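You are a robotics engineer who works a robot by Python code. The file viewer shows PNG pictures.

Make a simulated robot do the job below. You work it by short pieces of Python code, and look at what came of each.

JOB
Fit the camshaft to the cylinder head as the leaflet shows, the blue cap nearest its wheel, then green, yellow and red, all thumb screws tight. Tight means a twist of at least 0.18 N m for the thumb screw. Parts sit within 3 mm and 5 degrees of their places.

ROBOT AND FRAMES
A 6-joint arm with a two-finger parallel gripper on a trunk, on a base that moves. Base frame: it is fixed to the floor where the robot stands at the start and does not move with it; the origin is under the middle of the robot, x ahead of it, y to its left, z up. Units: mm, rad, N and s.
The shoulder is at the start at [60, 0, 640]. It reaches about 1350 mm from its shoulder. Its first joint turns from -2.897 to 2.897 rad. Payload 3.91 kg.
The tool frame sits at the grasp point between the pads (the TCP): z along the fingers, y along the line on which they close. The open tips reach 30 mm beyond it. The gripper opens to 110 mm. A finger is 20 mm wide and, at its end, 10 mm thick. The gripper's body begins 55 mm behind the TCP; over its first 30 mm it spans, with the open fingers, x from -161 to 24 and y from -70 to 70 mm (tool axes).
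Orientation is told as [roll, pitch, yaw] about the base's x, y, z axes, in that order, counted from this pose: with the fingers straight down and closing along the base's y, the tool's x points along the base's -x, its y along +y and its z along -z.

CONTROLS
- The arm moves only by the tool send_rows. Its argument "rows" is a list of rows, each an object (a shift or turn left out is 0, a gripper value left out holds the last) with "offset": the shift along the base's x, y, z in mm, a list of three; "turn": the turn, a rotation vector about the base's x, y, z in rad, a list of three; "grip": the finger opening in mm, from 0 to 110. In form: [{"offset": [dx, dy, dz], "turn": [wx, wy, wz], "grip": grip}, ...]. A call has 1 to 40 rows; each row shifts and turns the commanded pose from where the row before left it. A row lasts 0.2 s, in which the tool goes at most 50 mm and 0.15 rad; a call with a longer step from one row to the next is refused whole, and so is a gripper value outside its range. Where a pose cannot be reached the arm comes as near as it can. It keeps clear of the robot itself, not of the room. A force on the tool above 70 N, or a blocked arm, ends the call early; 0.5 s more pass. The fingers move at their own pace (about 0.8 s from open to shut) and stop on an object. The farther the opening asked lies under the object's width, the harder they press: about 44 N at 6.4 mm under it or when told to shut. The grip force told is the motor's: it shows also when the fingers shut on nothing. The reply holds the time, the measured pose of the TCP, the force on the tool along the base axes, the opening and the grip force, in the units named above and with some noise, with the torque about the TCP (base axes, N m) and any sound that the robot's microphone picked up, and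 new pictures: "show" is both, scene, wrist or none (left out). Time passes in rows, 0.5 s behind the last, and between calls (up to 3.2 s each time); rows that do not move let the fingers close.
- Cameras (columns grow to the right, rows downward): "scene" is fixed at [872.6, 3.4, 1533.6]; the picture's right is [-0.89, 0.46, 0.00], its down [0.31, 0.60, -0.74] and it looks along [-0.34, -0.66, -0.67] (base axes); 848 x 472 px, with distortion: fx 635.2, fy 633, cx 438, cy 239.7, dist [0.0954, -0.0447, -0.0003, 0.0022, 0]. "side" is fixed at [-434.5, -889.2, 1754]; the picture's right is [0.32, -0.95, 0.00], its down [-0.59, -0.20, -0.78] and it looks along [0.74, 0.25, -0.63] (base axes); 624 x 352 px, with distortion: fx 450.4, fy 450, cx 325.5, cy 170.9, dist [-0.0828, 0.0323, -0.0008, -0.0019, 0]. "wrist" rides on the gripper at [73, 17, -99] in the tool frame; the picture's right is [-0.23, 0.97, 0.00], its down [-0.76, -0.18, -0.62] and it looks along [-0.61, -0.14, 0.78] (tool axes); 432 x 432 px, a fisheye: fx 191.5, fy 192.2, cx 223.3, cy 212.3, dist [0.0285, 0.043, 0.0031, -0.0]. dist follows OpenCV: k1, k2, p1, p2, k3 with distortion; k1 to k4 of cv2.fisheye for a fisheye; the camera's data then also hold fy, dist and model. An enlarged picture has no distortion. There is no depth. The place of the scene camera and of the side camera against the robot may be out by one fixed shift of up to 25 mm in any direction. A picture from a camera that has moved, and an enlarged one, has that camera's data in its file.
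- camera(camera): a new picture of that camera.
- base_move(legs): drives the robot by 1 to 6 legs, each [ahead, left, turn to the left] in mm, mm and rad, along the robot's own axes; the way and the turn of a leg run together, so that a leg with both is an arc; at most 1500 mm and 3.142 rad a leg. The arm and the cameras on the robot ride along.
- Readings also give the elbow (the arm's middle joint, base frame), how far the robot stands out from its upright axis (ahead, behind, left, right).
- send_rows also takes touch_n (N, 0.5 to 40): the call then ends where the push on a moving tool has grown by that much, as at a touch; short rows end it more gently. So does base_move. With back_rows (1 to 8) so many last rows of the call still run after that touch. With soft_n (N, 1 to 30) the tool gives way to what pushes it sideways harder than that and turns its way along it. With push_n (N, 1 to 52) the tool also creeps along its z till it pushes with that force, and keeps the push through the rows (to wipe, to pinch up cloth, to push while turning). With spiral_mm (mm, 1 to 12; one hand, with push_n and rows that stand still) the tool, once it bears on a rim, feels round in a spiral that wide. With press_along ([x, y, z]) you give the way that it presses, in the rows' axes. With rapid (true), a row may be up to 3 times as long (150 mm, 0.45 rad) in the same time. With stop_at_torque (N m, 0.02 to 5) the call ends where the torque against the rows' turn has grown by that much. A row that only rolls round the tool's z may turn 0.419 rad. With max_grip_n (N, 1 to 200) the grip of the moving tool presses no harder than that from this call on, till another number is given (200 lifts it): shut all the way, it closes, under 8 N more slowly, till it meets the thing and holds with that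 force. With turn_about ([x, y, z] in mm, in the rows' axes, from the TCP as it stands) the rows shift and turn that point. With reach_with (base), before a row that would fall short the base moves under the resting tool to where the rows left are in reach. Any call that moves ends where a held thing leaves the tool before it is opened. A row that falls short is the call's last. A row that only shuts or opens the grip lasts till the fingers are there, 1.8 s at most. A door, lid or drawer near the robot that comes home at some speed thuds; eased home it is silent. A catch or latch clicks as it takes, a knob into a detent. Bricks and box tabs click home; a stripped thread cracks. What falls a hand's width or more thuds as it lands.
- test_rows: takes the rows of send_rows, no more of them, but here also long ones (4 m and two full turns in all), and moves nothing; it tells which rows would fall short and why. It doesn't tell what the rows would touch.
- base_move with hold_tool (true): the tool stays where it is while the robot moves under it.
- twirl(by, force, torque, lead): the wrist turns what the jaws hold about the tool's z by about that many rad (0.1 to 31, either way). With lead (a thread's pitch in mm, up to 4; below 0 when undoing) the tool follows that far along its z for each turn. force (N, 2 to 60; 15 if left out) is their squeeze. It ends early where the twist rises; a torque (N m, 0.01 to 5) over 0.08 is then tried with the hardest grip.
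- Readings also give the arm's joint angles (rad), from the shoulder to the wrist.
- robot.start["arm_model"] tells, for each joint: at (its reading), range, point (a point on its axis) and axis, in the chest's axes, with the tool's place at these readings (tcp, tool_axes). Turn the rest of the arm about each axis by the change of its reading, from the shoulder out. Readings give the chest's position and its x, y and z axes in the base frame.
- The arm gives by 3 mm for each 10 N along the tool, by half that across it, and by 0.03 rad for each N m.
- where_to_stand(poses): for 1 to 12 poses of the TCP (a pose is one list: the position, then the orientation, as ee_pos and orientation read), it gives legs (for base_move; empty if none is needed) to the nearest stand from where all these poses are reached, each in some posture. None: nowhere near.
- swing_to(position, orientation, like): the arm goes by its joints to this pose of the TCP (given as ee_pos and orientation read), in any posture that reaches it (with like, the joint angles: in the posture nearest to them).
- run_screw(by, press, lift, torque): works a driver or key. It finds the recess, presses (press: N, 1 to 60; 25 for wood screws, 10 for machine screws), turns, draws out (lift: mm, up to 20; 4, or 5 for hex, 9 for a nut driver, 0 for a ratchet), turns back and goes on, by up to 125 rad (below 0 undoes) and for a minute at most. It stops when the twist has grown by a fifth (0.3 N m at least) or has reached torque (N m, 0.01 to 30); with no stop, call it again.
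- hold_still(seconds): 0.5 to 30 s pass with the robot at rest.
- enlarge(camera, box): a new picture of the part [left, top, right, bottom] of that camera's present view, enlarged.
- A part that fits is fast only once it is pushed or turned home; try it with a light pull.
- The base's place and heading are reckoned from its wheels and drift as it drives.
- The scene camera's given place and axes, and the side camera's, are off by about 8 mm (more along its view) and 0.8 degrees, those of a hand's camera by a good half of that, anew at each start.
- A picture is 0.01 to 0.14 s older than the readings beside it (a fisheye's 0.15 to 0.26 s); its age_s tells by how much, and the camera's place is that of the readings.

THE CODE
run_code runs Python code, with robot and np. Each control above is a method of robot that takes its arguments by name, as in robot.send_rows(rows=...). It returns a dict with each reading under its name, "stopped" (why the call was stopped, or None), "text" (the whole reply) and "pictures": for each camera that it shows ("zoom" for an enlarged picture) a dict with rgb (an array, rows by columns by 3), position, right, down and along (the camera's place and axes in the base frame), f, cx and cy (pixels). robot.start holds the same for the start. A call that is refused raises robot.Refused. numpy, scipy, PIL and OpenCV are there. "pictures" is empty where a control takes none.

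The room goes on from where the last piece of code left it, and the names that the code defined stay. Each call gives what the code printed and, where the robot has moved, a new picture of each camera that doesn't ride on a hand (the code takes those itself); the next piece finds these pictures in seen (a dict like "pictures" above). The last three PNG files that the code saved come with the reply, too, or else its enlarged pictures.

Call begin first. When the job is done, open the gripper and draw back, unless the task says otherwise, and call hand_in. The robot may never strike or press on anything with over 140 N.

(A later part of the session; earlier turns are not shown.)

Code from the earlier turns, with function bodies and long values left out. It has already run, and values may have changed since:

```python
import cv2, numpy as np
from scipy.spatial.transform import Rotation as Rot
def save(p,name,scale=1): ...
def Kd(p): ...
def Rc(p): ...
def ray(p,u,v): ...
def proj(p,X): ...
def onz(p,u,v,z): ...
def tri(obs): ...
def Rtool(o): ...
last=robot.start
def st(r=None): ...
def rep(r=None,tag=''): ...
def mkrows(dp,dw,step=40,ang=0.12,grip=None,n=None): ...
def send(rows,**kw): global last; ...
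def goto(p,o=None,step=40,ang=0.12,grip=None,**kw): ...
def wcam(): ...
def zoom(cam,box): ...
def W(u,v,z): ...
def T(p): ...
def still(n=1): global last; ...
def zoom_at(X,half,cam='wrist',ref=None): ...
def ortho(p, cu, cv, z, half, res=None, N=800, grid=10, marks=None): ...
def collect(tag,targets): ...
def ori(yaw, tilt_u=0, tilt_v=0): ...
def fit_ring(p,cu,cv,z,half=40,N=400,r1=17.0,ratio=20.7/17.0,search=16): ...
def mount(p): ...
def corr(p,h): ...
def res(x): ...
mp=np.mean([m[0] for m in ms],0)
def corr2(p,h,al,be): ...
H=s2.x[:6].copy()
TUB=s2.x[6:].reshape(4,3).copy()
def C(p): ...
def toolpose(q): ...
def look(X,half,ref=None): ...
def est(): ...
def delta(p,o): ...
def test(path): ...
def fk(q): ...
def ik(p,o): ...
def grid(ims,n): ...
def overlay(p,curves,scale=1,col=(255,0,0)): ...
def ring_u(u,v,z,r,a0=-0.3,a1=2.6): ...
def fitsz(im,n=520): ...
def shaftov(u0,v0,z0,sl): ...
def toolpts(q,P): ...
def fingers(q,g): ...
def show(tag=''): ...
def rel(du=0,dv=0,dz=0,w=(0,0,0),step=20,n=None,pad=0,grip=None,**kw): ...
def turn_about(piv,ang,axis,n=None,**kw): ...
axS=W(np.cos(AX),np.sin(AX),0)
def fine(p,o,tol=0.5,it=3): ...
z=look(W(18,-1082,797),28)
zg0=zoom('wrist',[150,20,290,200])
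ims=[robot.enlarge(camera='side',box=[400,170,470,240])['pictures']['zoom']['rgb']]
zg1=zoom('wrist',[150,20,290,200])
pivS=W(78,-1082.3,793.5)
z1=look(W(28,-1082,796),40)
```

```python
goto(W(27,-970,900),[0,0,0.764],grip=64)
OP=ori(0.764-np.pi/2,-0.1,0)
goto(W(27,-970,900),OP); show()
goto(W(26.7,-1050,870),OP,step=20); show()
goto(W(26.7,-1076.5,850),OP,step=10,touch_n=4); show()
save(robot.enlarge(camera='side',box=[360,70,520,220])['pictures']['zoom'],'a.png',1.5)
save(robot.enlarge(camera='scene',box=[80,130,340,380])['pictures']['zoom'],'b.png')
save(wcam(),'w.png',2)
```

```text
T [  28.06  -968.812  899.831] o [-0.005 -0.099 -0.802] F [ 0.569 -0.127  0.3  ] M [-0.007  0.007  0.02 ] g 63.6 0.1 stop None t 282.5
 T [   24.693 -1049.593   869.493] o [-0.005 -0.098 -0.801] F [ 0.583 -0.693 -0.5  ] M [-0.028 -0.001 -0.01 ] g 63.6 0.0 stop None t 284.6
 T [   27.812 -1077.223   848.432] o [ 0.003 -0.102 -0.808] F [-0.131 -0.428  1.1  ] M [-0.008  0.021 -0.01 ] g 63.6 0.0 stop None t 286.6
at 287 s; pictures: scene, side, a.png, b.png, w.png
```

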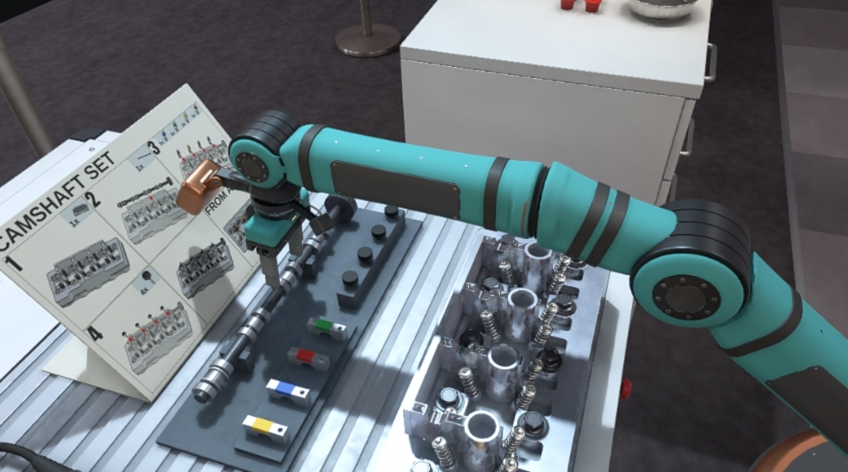

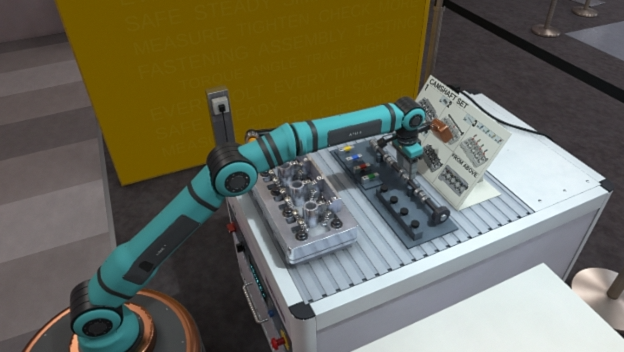

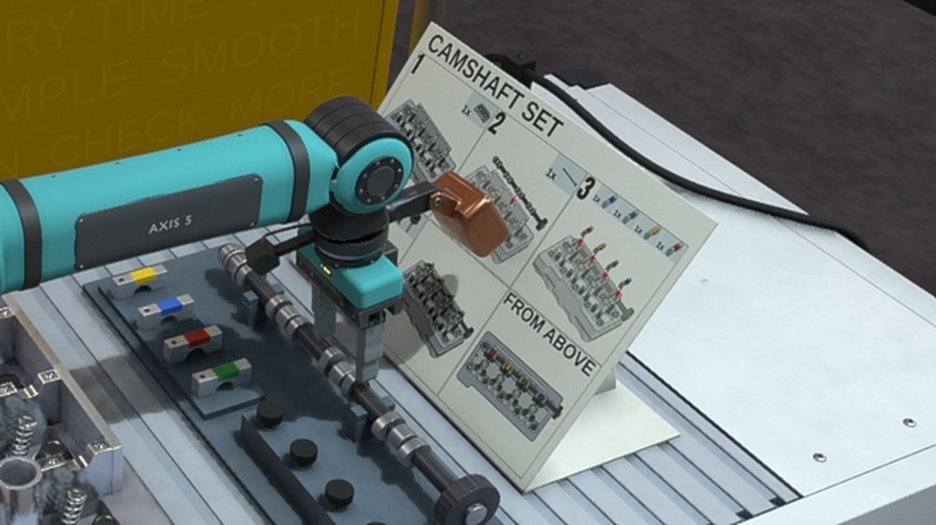

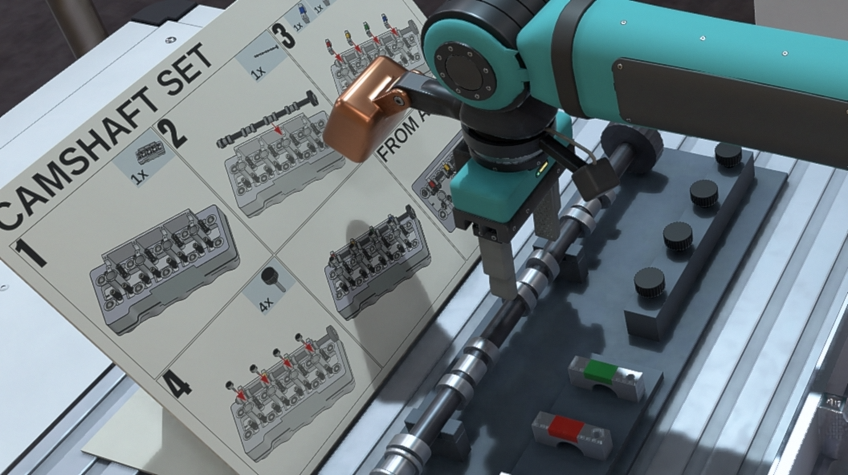

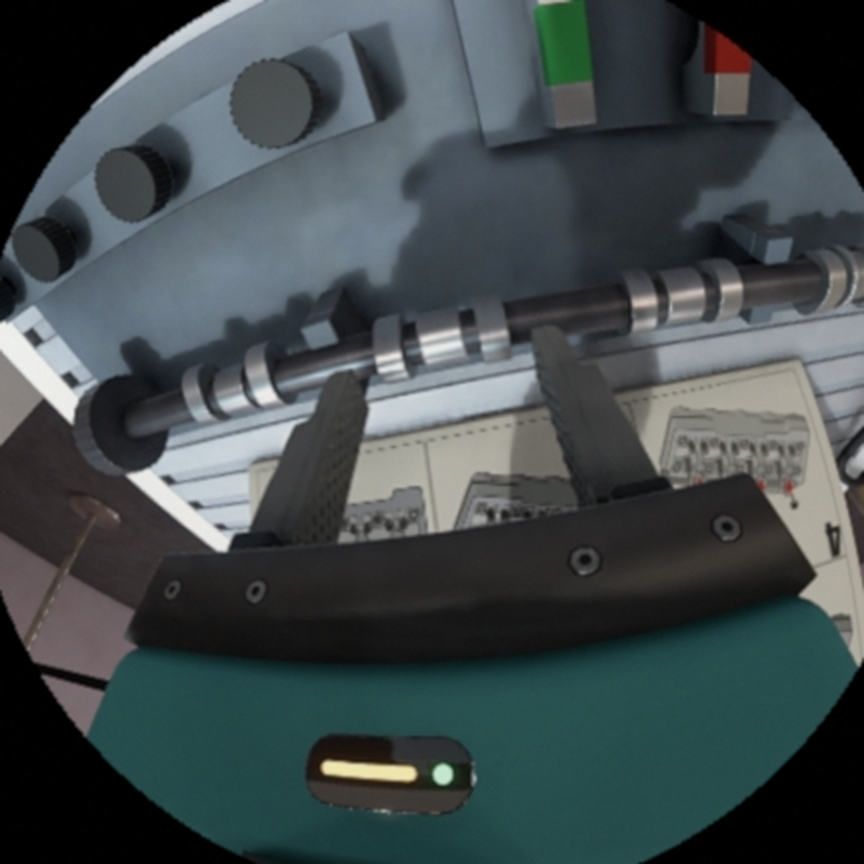

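```python
fine(W(26.7,-1077.5,840),OP,tol=0.7); show()
rel(0,-0.5,-10,n=12,touch_n=2.5);show('touch')
still(2);show()
```

```text
T [   27.44  -1077.477   840.311] o [-0.004 -0.096 -0.807] F [-0.065 -0.214  0.7  ] M [ 0.013  0.029 -0.03 ] g 63.6 0.0 stop None t 289.4
touch T [   27.217 -1077.204   833.209] o [-0.003 -0.095 -0.806] F [-0.37   0.627  1.1  ] M [-0.028 -0.015 -0.02 ] g 63.5 0.1 stop None t 292.0
 T [   26.869 -1077.977   832.499] o [-0.002 -0.096 -0.806] F [0.283 0.007 4.2  ] M [-0.018 -0.121 -0.01 ] g 63.2 0.1 stop None t 293.0
at 293 s; pictures: scene, side
```

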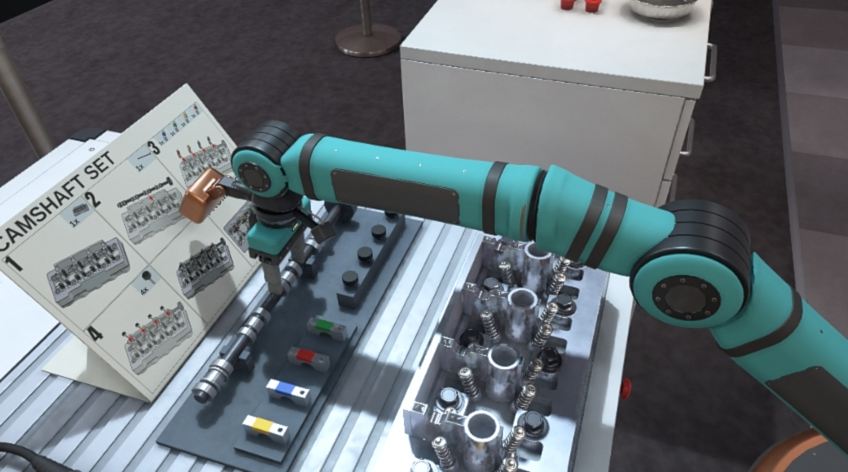

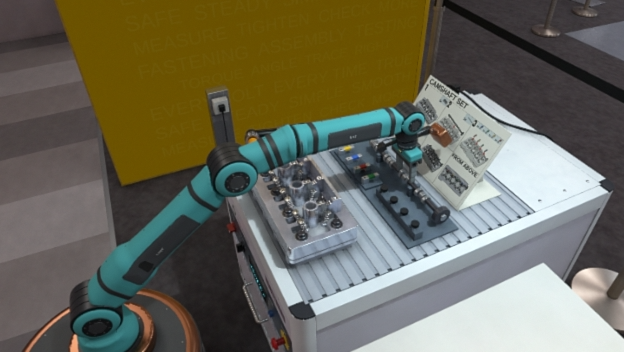

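```python
rel(0,0,0.7)
send([{'grip':0}]); still(2); show('closed')
BOXG=[170,140,290,230]
zg0=zoom('wrist',BOXG)
ims=[robot.enlarge(camera='side',box=[400,170,470,240])['pictures']['zoom']['rgb']]
for i in range(6):
    rel(0,0,2.5); still(2); show('lift')
zg1=zoom('wrist',BOXG)
still(10);show()
zg2=zoom('wrist',BOXG)
ims.append(robot.enlarge(camera='side',box=[400,170,470,240])['pictures']['zoom']['rgb'])
save(grid([zg0['rgb'],zg1['rgb'],zg2['rgb']],3),'a.png',1.5)
save(grid(ims,2),'b.png')
```

```text
closed T [   26.191 -1077.693   832.624] o [ 0.001 -0.094 -0.807] F [0.396 3.9   3.7  ] M [ 0.095 -0.394  0.18 ] g 51.8 43.6 stop None t 295.3
lift T [   26.268 -1077.704   832.662] o [ 0.002 -0.094 -0.807] F [-2.994  0.914 -0.7  ] M [ 0.055  0.348 -0.14 ] g 51.8 44.7 stop None t 296.7
lift T [   26.946 -1077.413   832.556] o [ 0.002 -0.092 -0.808] F [-2.033  2.07  -6.5  ] M [ 0.122 -0.075 -0.03 ] g 51.8 44.1 stop None t 298.2
lift T [   27.027 -1078.37    832.78 ] o [-0.001 -0.094 -0.805] F [ -0.337   2.113 -16.3  ] M [ 0.178 -0.045  0.29 ] g 51.8 44.4 stop None t 299.7
lift T [   27.564 -1079.107   836.186] o [-0.    -0.093 -0.809] F [  0.062   0.355 -16.3  ] M [ 0.138 -0.145 -0.02 ] g 51.8 44.1 stop None t 301.3
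lift T [   27.141 -1078.415   843.237] o [ 0.001 -0.095 -0.809] F [  0.71   -0.123 -17.9  ] M [ 0.109 -0.117 -0.01 ] g 51.8 43.7 stop None t 303.1
lift T [   27.193 -1078.119   846.424] o [-0.005 -0.095 -0.807] F [-0.25   1.479 -0.2  ] M [-0.014  0.014 -0.02 ] g 0.2 32.0 stop None t 305.0
 T [   27.173 -1078.227   846.285] o [-0.005 -0.094 -0.807] F [-0.352 -0.08   0.5  ] M [-0.007  0.007 -0.01 ] g 0.2 31.3 stop None t 310.0
at 310 s; pictures: scene, side, a.png, b.png
```

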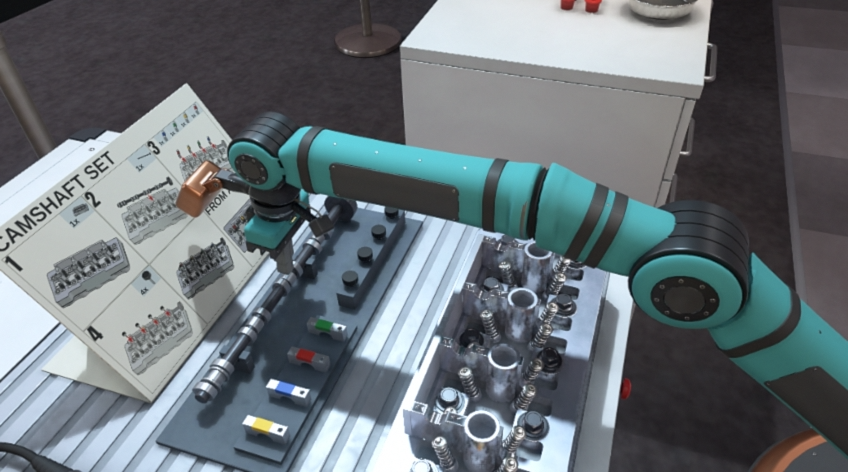

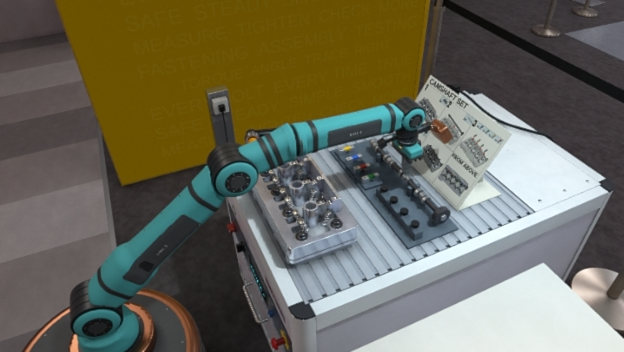

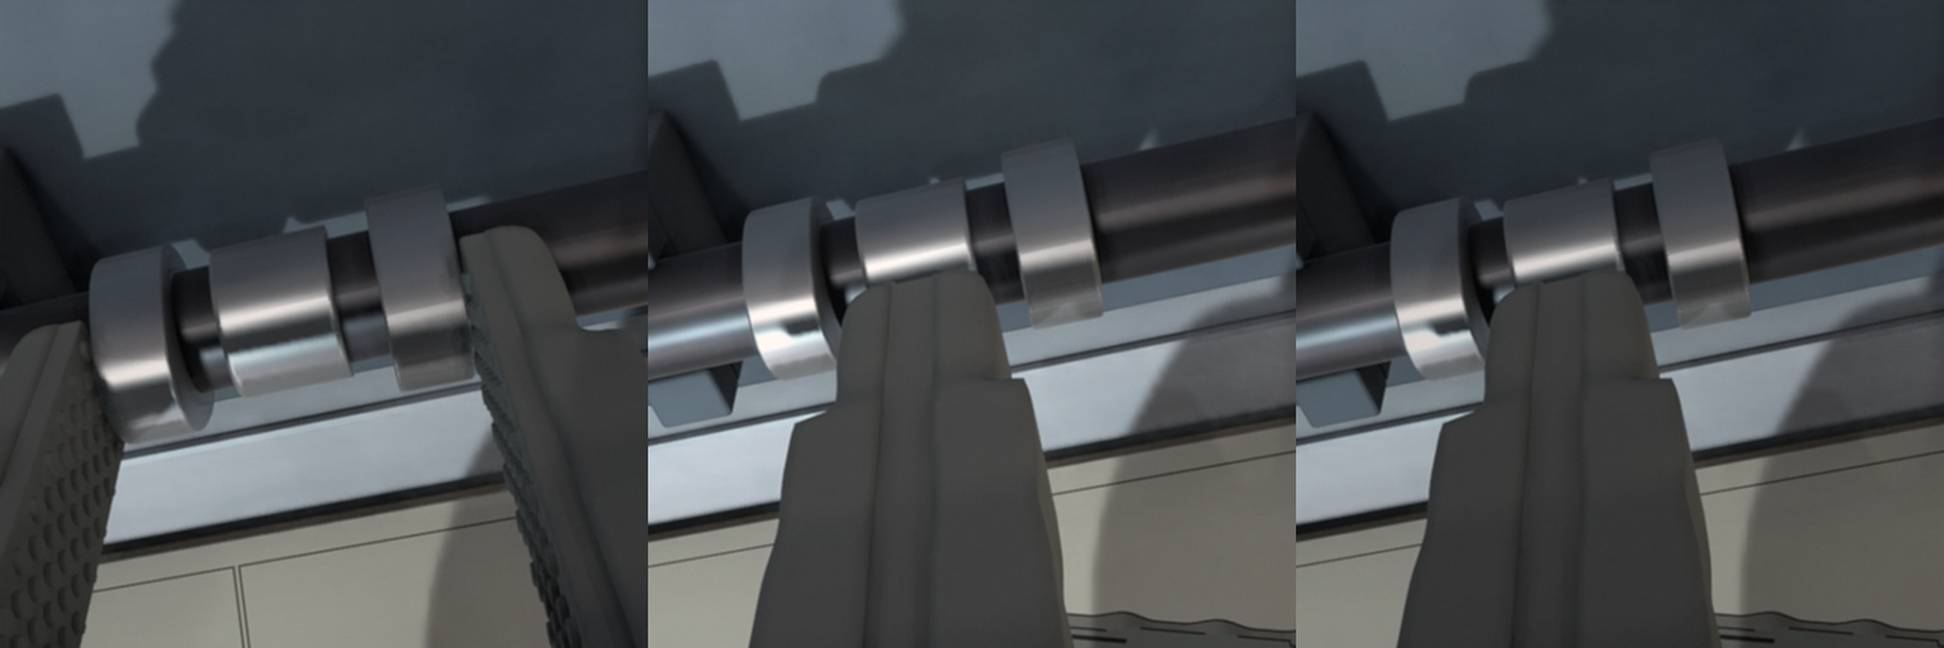

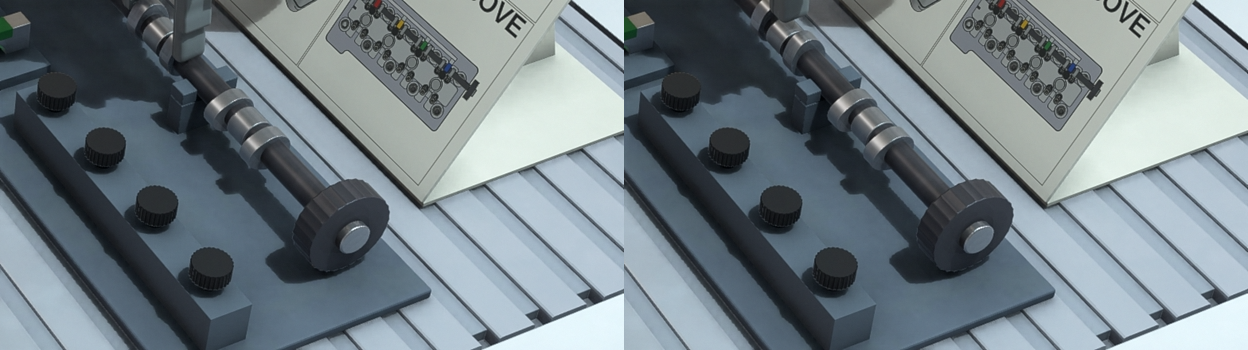

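```python
goto(W(27,-1050,875),OP,step=15)
goto(W(27,-970,900),OP,grip=34)
goto(W(40,-970,900),[0,0,0.764])
goto(W(90,-1088,865),[0,0,0.764]); still(); show()
z1=look(W(28,-1082,796),40)
save(grid([ortho(z1,28,-1082,793.5,35,N=700,grid=5),ortho(z1,28,-1082,812,35,N=700,grid=5)],2),'a.png')
goto(W(78,-1082.3,840),[0,0,0.764],step=10)
goto(W(78,-1082.3,816),[0,0,0.764],step=5,touch_n=6);fine(W(78,-1082.3,816),[0,0,0.764],tol=0.7,it=2);show()
send([{'grip':0}]); still(2); show('closed')
for i in range(9):
    rel(0,0,-2); still(2); show('press')
    if last['wrist_force'][2]>38: break
```

```text
STOPPED stopped in row 2: the held thing left the tool; the commanded pose is now the measured one
 T [   90.636 -1089.459   864.44 ] o [ 0.003 -0.005  0.77 ] F [ 0.616  0.794 -0.6  ] M [ 0.    -0.014 -0.01 ] g 34.0 0.0 stop None t 318.2
 T [   79.001 -1081.73    816.424] o [-0.     0.001  0.762] F [-0.21  -0.076 -0.5  ] M [-0.007  0.007 -0.01 ] g 34.0 0.1 stop None t 322.3
closed T [   78.903 -1081.728   816.894] o [ 0.002 -0.     0.763] F [1.581 1.808 0.6  ] M [ 0.037 -0.063  0.08 ] g 18.5 43.9 stop None t 323.8
press T [   78.415 -1081.309   816.789] o [-0.004 -0.001  0.763] F [ 3.012 -1.621  4.9  ] M [-0.083  0.203 -0.05 ] g 18.5 44.2 stop None t 325.4
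press T [   78.378 -1081.188   816.747] o [-0.005 -0.001  0.763] F [ 3.302 -1.897  9.4  ] M [-0.092 -0.271  0.14 ] g 18.5 43.8 stop None t 326.9
press T [   78.385 -1081.164   816.696] o [-0.007 -0.001  0.763] F [ 2.675 -2.266 13.4  ] M [-0.114 -0.236  0.1  ] g 18.5 43.7 stop None t 328.3
press T [   78.782 -1080.99    816.501] o [-0.006 -0.003  0.763] F [ 1.924 -3.346 17.   ] M [-0.073 -0.179  0.14 ] g 18.5 43.9 stop None t 329.7
press T [   78.78  -1080.949   816.441] o [-0.007 -0.003  0.763] F [ 2.083 -4.05  22.1  ] M [-0.087 -0.179  0.07 ] g 18.5 44.0 stop None t 331.1
press T [   78.806 -1081.      816.442] o [-0.007 -0.002  0.763] F [-1.585 -1.667 25.1  ] M [-0.056 -0.016  0.06 ] g 18.5 44.2 stop None t 332.4
press T [   79.367 -1081.209   816.225] o [-0.007  0.001  0.763] F [-1.661 -1.457 28.8  ] M [-0.03  0.07  0.01] g 18.5 43.9 stop None t 333.9
press T [   78.151 -1081.906   812.798] o [-0.007  0.     0.765] F [ 1.258  0.598 28.6  ] M [-0.035 -0.022  0.1  ] g 18.5 43.6 stop None t 335.6
press T [   78.166 -1082.084   812.03 ] o [-0.007 -0.001  0.764] F [ 1.28 -0.25 28.5 ] M [0.042 0.001 0.06 ] g 18.5 44.1 stop None t 337.4
at 337 s; pictures: scene, side, a.png
```

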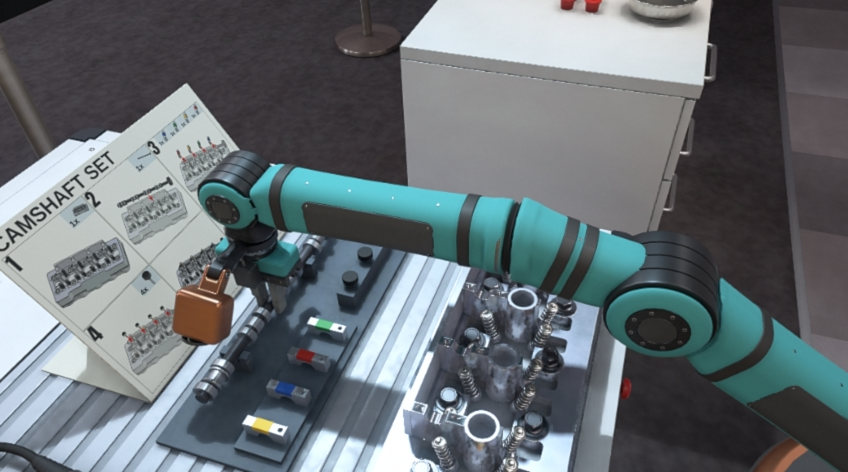

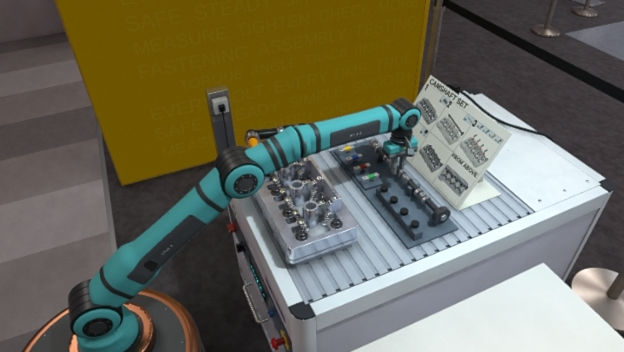

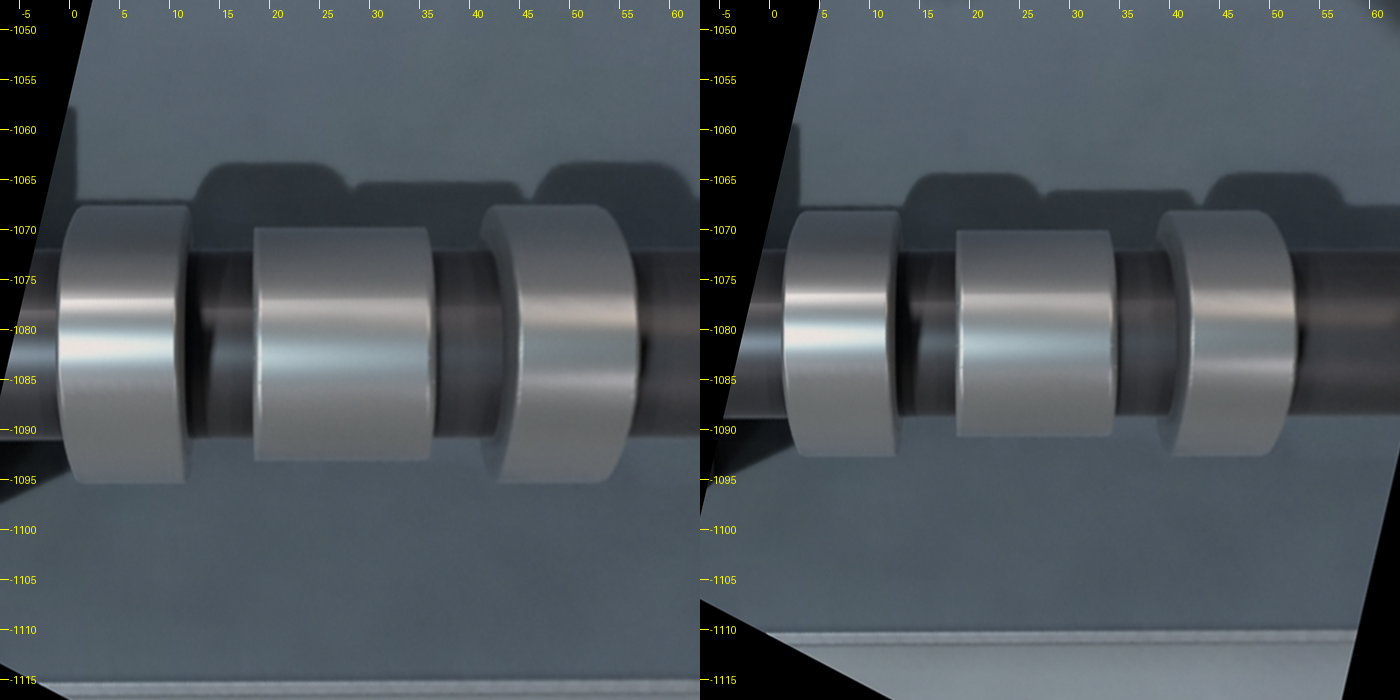

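```python
for i in range(8):
    rel(0,0,3 if last['wrist_force'][2]>9 else 1.5); 
    if last['wrist_force'][2]<3: break
show('unloaded')
send([{'grip':32}])
fine(W(78,-1082.3,808),[0,0,0.764],tol=0.8,it=2);show()
A=np.radians(27.5)
for s in range(2):
    turn_about(pivS,-A,axS)
    goto(W(78,-1082.3+14.5*np.sin(A),793.5+14.5*np.cos(A)),ori(0.764,-A));show('tilted')
    send([{'grip':0}]); show('closed')
    for i in range(3):
        turn_about(pivS,A/3,axS)
    show('turn')
    send([{'grip':32}])
rel(0,0,50,step=15); 
goto(W(90,-1090,865),[0,0,0.764]); still(); show()
z1=look(W(28,-1082,796),40)
save(ortho(z1,28,-1082,793.5,35,N=700,grid=5),'a.png')
print(T(z1['position']))
```

```text
unloaded T [   78.414 -1081.964   811.724] o [0.003 0.001 0.763] F [0.312 1.635 0.7  ] M [ 0.001 -0.028  0.1  ] g 18.5 43.8 stop None t 339.8
 T [   77.884 -1081.95    808.248] o [-0.005 -0.003  0.763] F [-0.134 -0.286  0.1  ] M [-0.007 -0.007 -0.02 ] g 31.7 0.0 stop None t 341.7
tilted T [   77.035 -1074.128   805.014] o [-0.484  0.004  0.771] F [-0.515  0.765 -0.2  ] M [-0.007 -0.007  0.03 ] g 31.7 0.1 stop None t 344.2
closed T [   77.91  -1075.177   805.12 ] o [-0.483  0.004  0.768] F [-0.667 -1.573  0.8  ] M [-0.025 -0.114 -0.01 ] g 18.5 44.4 stop None t 344.9
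turn T [   77.894 -1081.881   808.108] o [-0.002  0.006  0.771] F [ 0.794 -0.616 -1.9  ] M [0.003 0.163 0.03 ] g 18.5 44.2 stop None t 348.2
tilted T [   77.29  -1075.216   806.191] o [-0.48   0.004  0.767] F [0.207 0.217 0.   ] M [ 0.043 -0.013  0.01 ] g 32.8 0.0 stop None t 351.4
closed T [   77.836 -1075.543   806.935] o [-0.485  0.003  0.766] F [-0.83  -0.728  1.3  ] M [ 0.008 -0.021  0.03 ] g 18.3 44.3 stop None t 352.1
turn T [   77.89  -1083.15    808.656] o [-0.005  0.002  0.766] F [ 1.294 -0.816  0.   ] M [-0.055  0.204  0.   ] g 18.3 43.7 stop None t 355.4
 T [   90.202 -1089.987   864.652] o [ 0.001 -0.004  0.765] F [-0.569  0.127  0.6  ] M [-0.023  0.063  0.   ] g 32.5 0.0 stop None t 358.9
[   20.271 -1072.266   953.173]
at 359 s; pictures: scene, side, a.png
```

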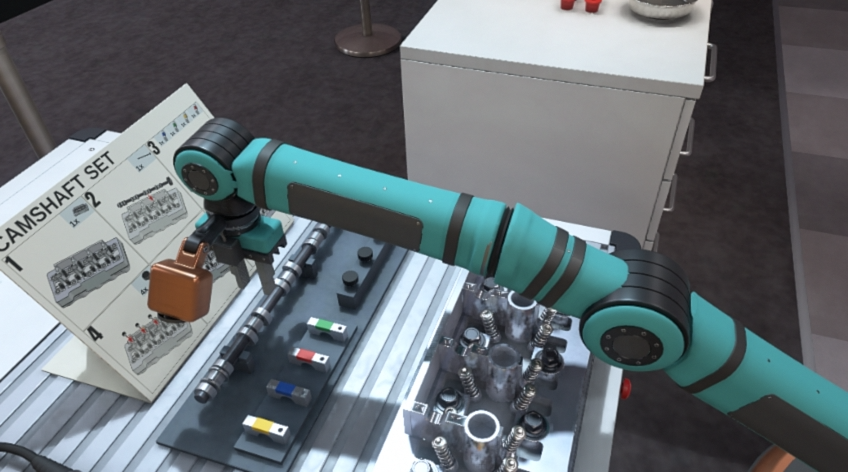

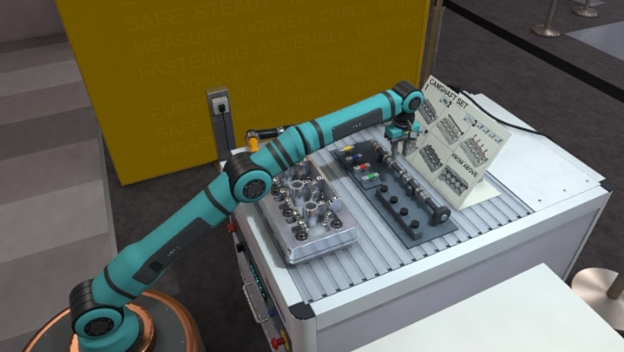

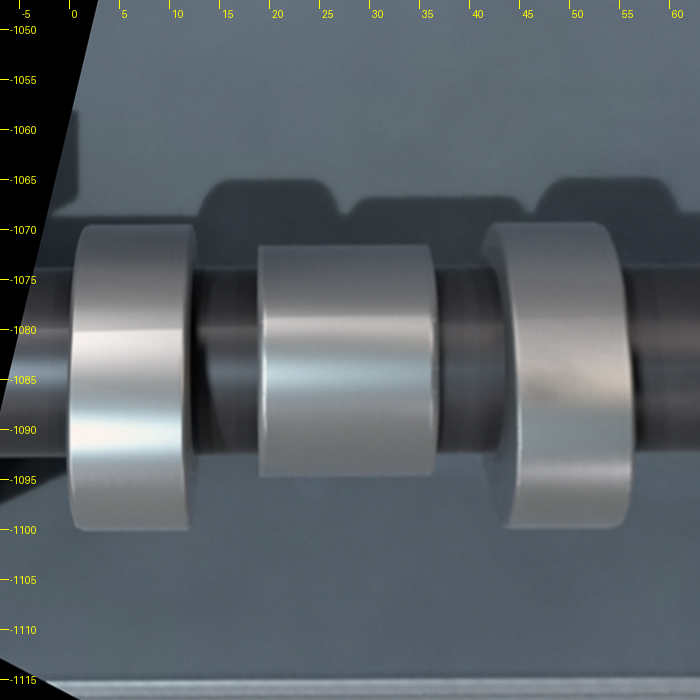

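```python
pivS=W(26,-1082.4,793.5)
goto(W(27,-1082.4,842),[0,0,0.765],step=15);show()
goto(W(27,-1082.4,815.5),[0,0,0.765],step=4,touch_n=5);show()
A=np.radians(35)
turn_about(pivS,-A,axS,touch_n=6);show()
def tilt_pose(u,v,z,al,d=8,yaw=0.765):
    L=30-d; return W(u,v+L*np.sin(al),z+L*np.cos(al)),ori(yaw,-al)
fine(*tilt_pose(24.5,-1082.4,793.5,A),tol=0.6);show()
for i in range(4):
    rel(-0.6,0,0); still(2); p,o=show('nudge')
    if T(last['wrist_force'])[0]>1.5 or p[0]<22.2: break
z=zoom('wrist',[170,130,270,230]);save(z,'a.png',1.5)
```

```text
T [   27.804 -1082.824   841.923] o [-0.     0.003  0.765] F [-0.841 -0.304 -0.6  ] M [ 0.021 -0.007 -0.01 ] g 32.5 0.0 stop None t 360.4
 T [   27.199 -1082.381   816.955] o [0.001 0.003 0.765] F [-0.127 -0.569 -0.1  ] M [-0.014  0.014 -0.02 ] g 32.5 0.1 stop None t 362.4
 T [   26.523 -1067.916   811.917] o [-0.611  0.002  0.761] F [ 0.004 -0.141 -0.2  ] M [-0.014 -0.014 -0.01 ] g 32.5 0.1 stop None t 365.1
 T [   23.757 -1070.391   810.576] o [-0.611  0.     0.761] F [-0.507  0.482  0.5  ] M [ 0.001 -0.028 -0.02 ] g 32.5 0.0 stop None t 367.0
nudge T [   23.819 -1070.335   810.991] o [-0.611  0.     0.761] F [0.885 1.366 0.3  ] M [0.049 0.008 0.02 ] g 32.5 0.1 stop None t 368.3
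nudge T [   22.63  -1070.044   811.385] o [-0.61   0.     0.762] F [ 0.221 -0.348  0.4  ] M [-0.014 -0.    -0.02 ] g 32.5 0.1 stop None t 369.6
nudge T [   22.54  -1070.152   811.293] o [-0.61  -0.     0.762] F [-1.211  0.323  0.1  ] M [0.021 0.022 0.   ] g 32.5 0.2 stop None t 370.9
nudge T [   22.546 -1070.145   811.293] o [-0.61  -0.     0.762] F [-0.489 -0.225  0.4  ] M [ 0.    -0.014  0.   ] g 32.5 0.1 stop None t 372.2
at 372 s; pictures: scene, side, a.png
```

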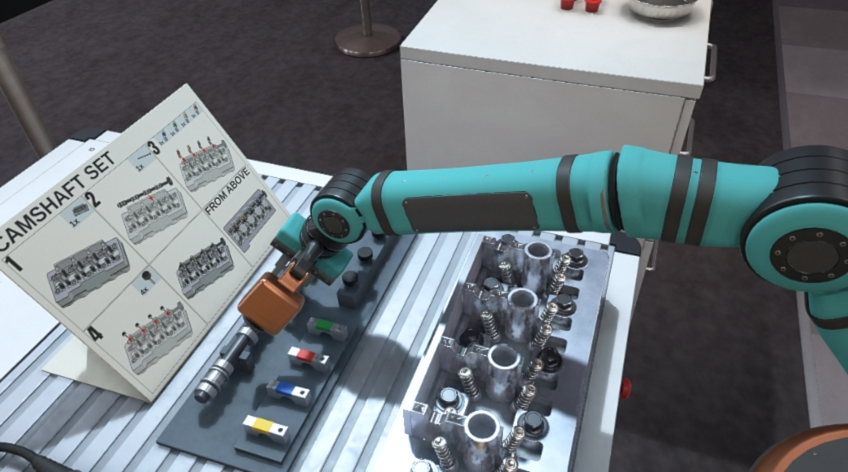

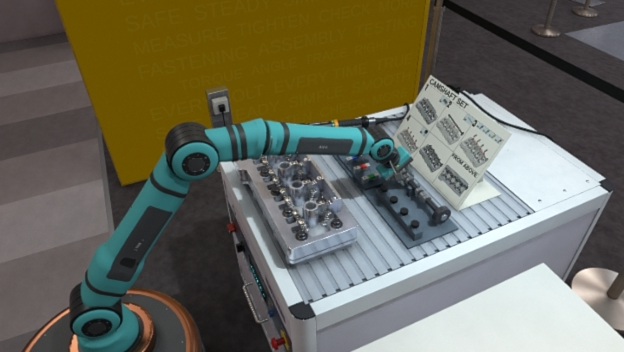

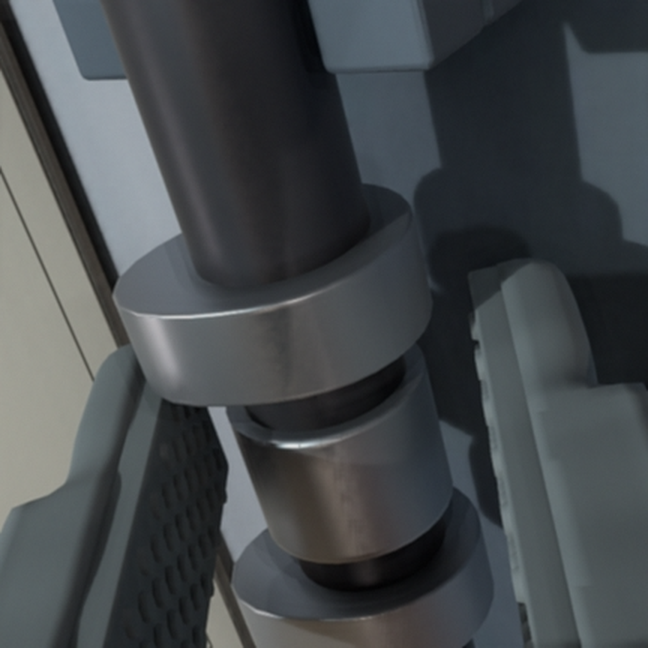

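```python
send([{'grip':0}]); still(2); show('closed')
BOXG=[150,20,290,200]
zg0=zoom('wrist',BOXG)
if last['grip_width']<24:
    ims=[robot.enlarge(camera='side',box=[400,170,470,240])['pictures']['zoom']['rgb']]
    for i in range(5):
        rel(0,0,2.2); still(2); show('lift')
    zg1=zoom('wrist',BOXG)
    ims.append(robot.enlarge(camera='side',box=[400,170,470,240])['pictures']['zoom']['rgb'])
    still(10);show()
    zg2=zoom('wrist',BOXG)
    ims.append(robot.enlarge(camera='side',box=[400,170,470,240])['pictures']['zoom']['rgb'])
    save(grid([zg0['rgb'],zg1['rgb'],zg2['rgb']],3),'a.png',1.5)
    save(grid(ims,3),'b.png')
```

```text
closed T [   22.471 -1070.765   811.558] o [-0.61   0.002  0.763] F [1.131 0.029 0.7  ] M [0.014 0.014 0.09 ] g 22.6 44.0 stop None t 373.8
lift T [   22.767 -1070.654   812.221] o [-0.605  0.001  0.762] F [ 1.78   2.309 -4.3  ] M [0.099 0.003 0.13 ] g 22.6 44.2 stop None t 375.2
lift T [   22.298 -1070.619   812.319] o [-0.601  0.001  0.761] F [  0.421   0.152 -14.1  ] M [ 0.16   0.096 -0.01 ] g 22.6 43.9 stop None t 376.6
lift T [   21.793 -1071.344   812.239] o [-0.603  0.004  0.762] F [ -0.663   1.044 -17.7  ] M [ 0.241 -0.022 -0.07 ] g 22.6 43.9 stop None t 378.0
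lift T [   21.889 -1071.735   815.094] o [-0.604  0.003  0.765] F [ -0.138  -0.145 -16.7  ] M [ 0.207 -0.073 -0.02 ] g 22.6 44.1 stop None t 379.7
lift T [   22.437 -1072.261   817.431] o [-0.603  0.004  0.764] F [ -0.344  -0.362 -17.8  ] M [ 0.193 -0.073  0.02 ] g 22.6 44.1 stop None t 381.3
 T [   22.469 -1072.277   817.421] o [-0.603  0.004  0.764] F [ -0.652   0.62  -17.7  ] M [ 0.179 -0.073  0.02 ] g 22.6 43.5 stop None t 386.3
at 386 s; pictures: scene, side, a.png, b.png
```

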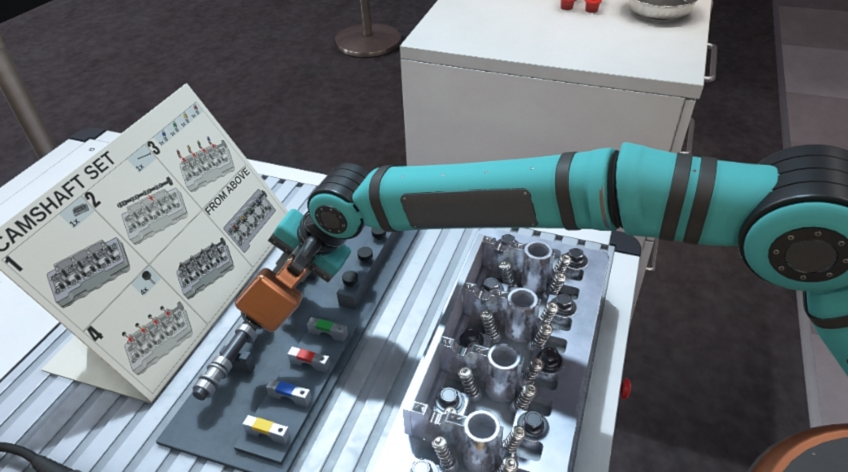

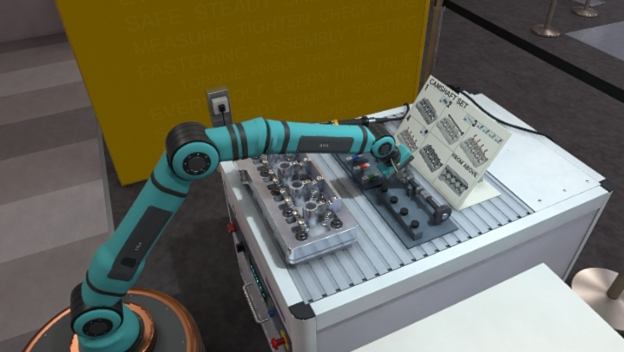

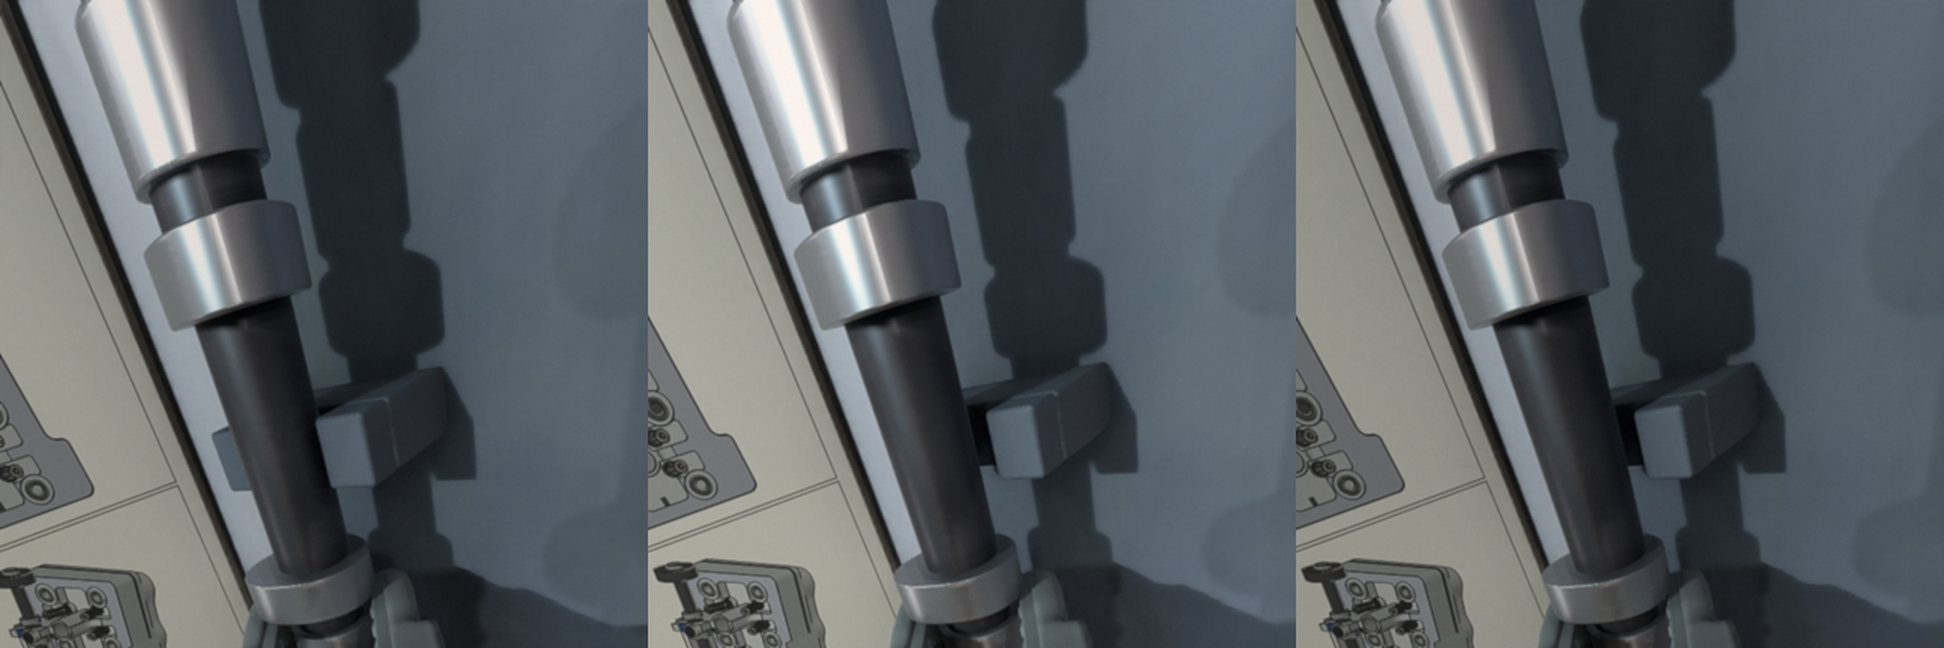

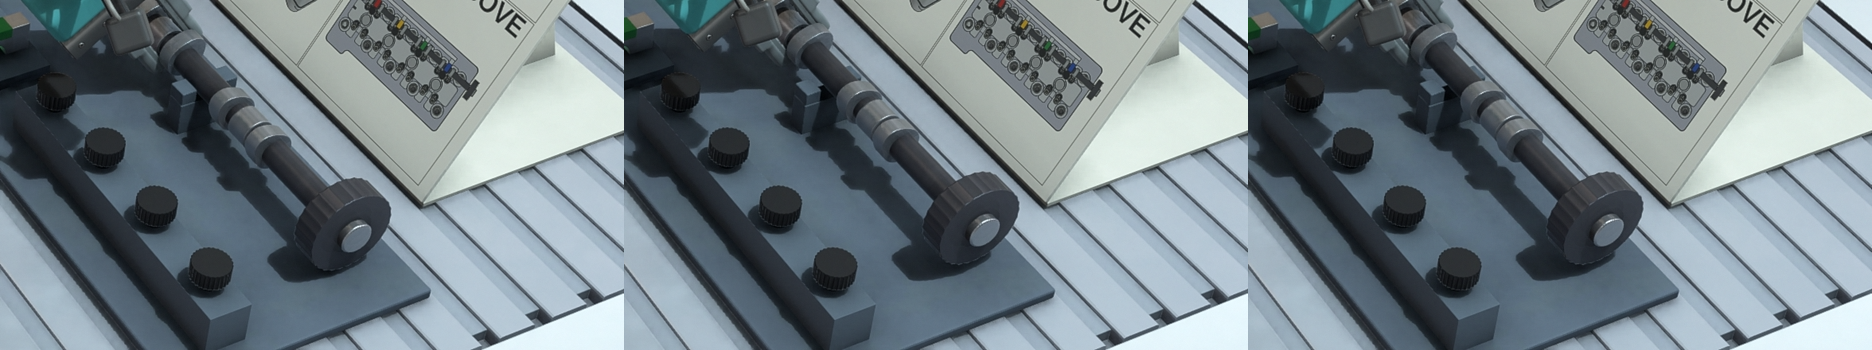

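```python
def inhand(z,ref):
    # shift (px) of the near cam and of the far (j0) cam against a reference wrist zoom
    out=[]
    g=lambda p: cv2.GaussianBlur(p['rgb'].astype(np.float32).mean(2),(0,0),1)
    a,b=g(z),g(ref)
    def edge(im):
        return np.hypot(cv2.Sobel(im,cv2.CV_32F,1,0),cv2.Sobel(im,cv2.CV_32F,0,1))
    a,b=np.sqrt(edge(a)),np.sqrt(edge(b))
    for (x0,y0,x1,y1) in [(90,90,212,228),(160,352,256,415)]:
        m=14; t=b[y0:y1,x0:x1]; s=a[y0-m:y1+m,x0-m:x1+m]
        r=cv2.matchTemplate(s,t,cv2.TM_CCOEFF_NORMED); iy,ix=np.unravel_index(r.argmax(),r.shape); out.append((int(ix-m),int(iy-m),round(float(r.max()),2)))
    return out
print(inhand(zg1,zg0),inhand(zg2,zg0))
still(24); print(inhand(zoom('wrist',BOXG),zg0)); show()
rel(0,0,8,n=4); show(); print(inhand(zoom('wrist',BOXG),zg0))
def shaft_pt():
    pe,oe=est(); return pe+Rtool(oe)@np.array([0,0,22.])
def lean(da,du=0,dv=0,dz=0,n=6):
    pe,_=est(); piv=shaft_pt()
    rows=[{'turn':list(map(float,axS*(-da)/n)),'offset':list(map(float,W(du,dv,dz)/n))} for _ in range(n)]
    return send(rows,turn_about=list(map(float,piv-pe)))
lean(np.radians(6),dz=8); show(); print(inhand(zoom('wrist',BOXG),zg0),T(shaft_pt()))
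```

```text
[(1, 0, 0.8), (0, 0, 0.73)] [(1, 0, 0.79), (0, -1, 0.73)]
[(1, 0, 0.78), (0, -1, 0.73)]
 T [   22.437 -1072.261   817.431] o [-0.603  0.004  0.764] F [  0.555   0.438 -17.2  ] M [ 0.207 -0.073 -0.01 ] g 22.6 44.0 stop None t 398.3
 T [   22.878 -1069.325   829.598] o [-0.604  0.003  0.764] F [  0.283   0.007 -17.5  ] M [ 0.222 -0.1    0.   ] g 22.6 43.9 stop None t 399.7
[(1, -1, 0.79), (0, -1, 0.65)]
 T [   21.748 -1069.289   836.536] o [-0.717  0.002  0.763] F [ -0.134  -0.286 -17.2  ] M [ 0.27  -0.064 -0.01 ] g 22.6 44.3 stop None t 402.2
[(1, 0, 0.72), (0, -1, 0.72)] [   21.752 -1083.745   819.953]
at 402 s; pictures: scene, side, 869_zoom.png, 873_zoom.png, 878_zoom.png
```

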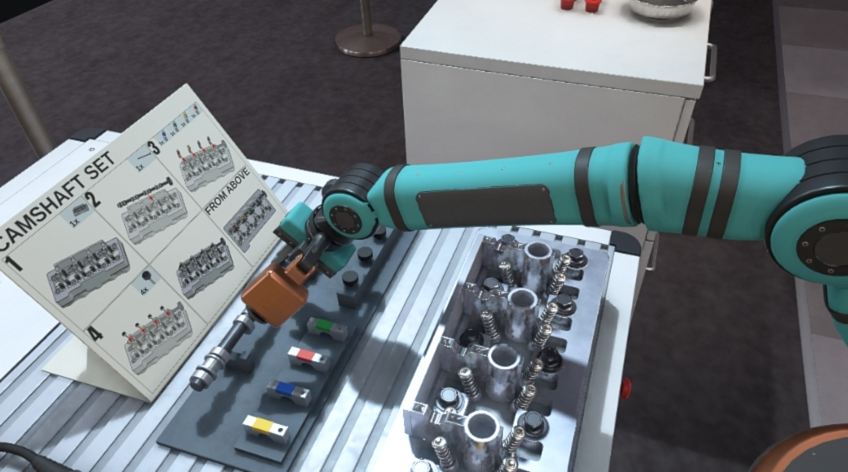

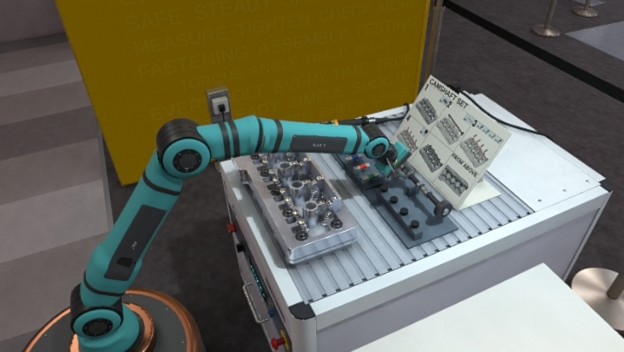

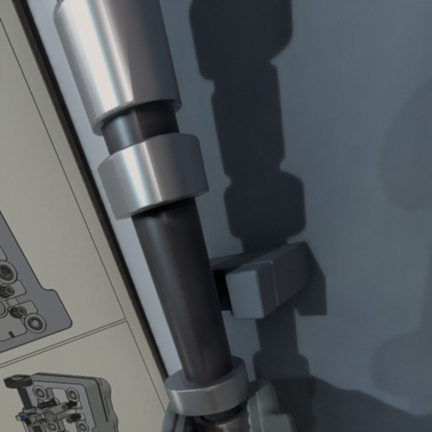

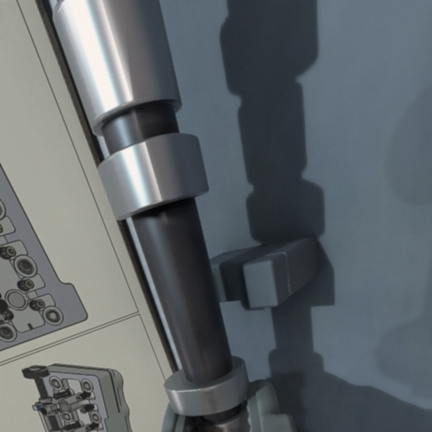

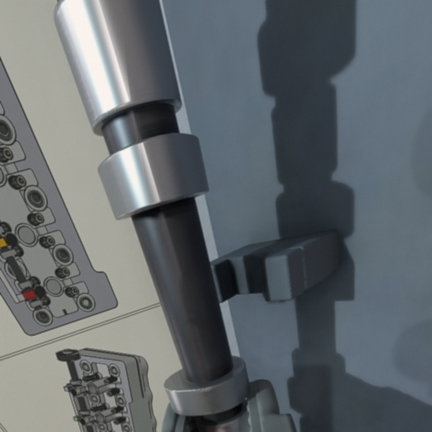

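```python
def chk(tag=''):
    show(tag); z=zoom('wrist',BOXG); r=inhand(z,zg0); print('   inhand',r,'shaft',T(shaft_pt())); 
    return z
lean(np.radians(12),dz=30,n=10); chk()
print(robot.test_rows(rows=mkrows(W(0,30,100),np.zeros(3),n=1)+mkrows(W(12,305,0),np.zeros(3),n=1))['text'])
def smooth(du,dv,dz,vmax=8):
    d=np.array([du,dv,dz],float);L=np.linalg.norm(d); n=int(min(40,max(6,np.ceil(L/vmax*1.25))))
    w=np.minimum(np.minimum(np.arange(1,n+1),np.arange(n,0,-1)),max(2,n//5)).astype(float); w/=w.sum()
    return send([{'offset':list(map(float,W(*(d*x))))} for x in w])
smooth(4,110,50); chk()
smooth(4,60,52); z=chk()
save(z,'a.png')
```

```text
T [   21.915 -1066.494   862.324] o [-0.923  0.001  0.761] F [  0.707   0.018 -17.4  ] M [ 0.3   -0.106  0.   ] g 22.6 44.3 stop None t 405.2
   inhand [(1, 0, 0.54), (-1, 0, 0.59)] shaft [   21.927 -1084.041   849.053]
every row is in reach
 T [  25.605 -954.9    913.221] o [-0.923 -0.     0.762] F [ -0.663   1.044 -18.1  ] M [ 0.292 -0.07   0.02 ] g 22.6 44.4 stop None t 409.5
   inhand [(1, 0, 0.37), (0, -1, 0.46)] shaft [  25.64  -972.44   899.942]
 T [  30.599 -894.234  964.967] o [-0.923  0.003  0.762] F [  0.087  -0.634 -16.6  ] M [ 0.306 -0.056 -0.02 ] g 22.6 44.6 stop None t 412.6
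   inhand [(-4, 1, 0.53), (0, 0, 0.6)] shaft [  30.607 -911.773  951.687]
at 413 s; pictures: scene, side, a.png
```

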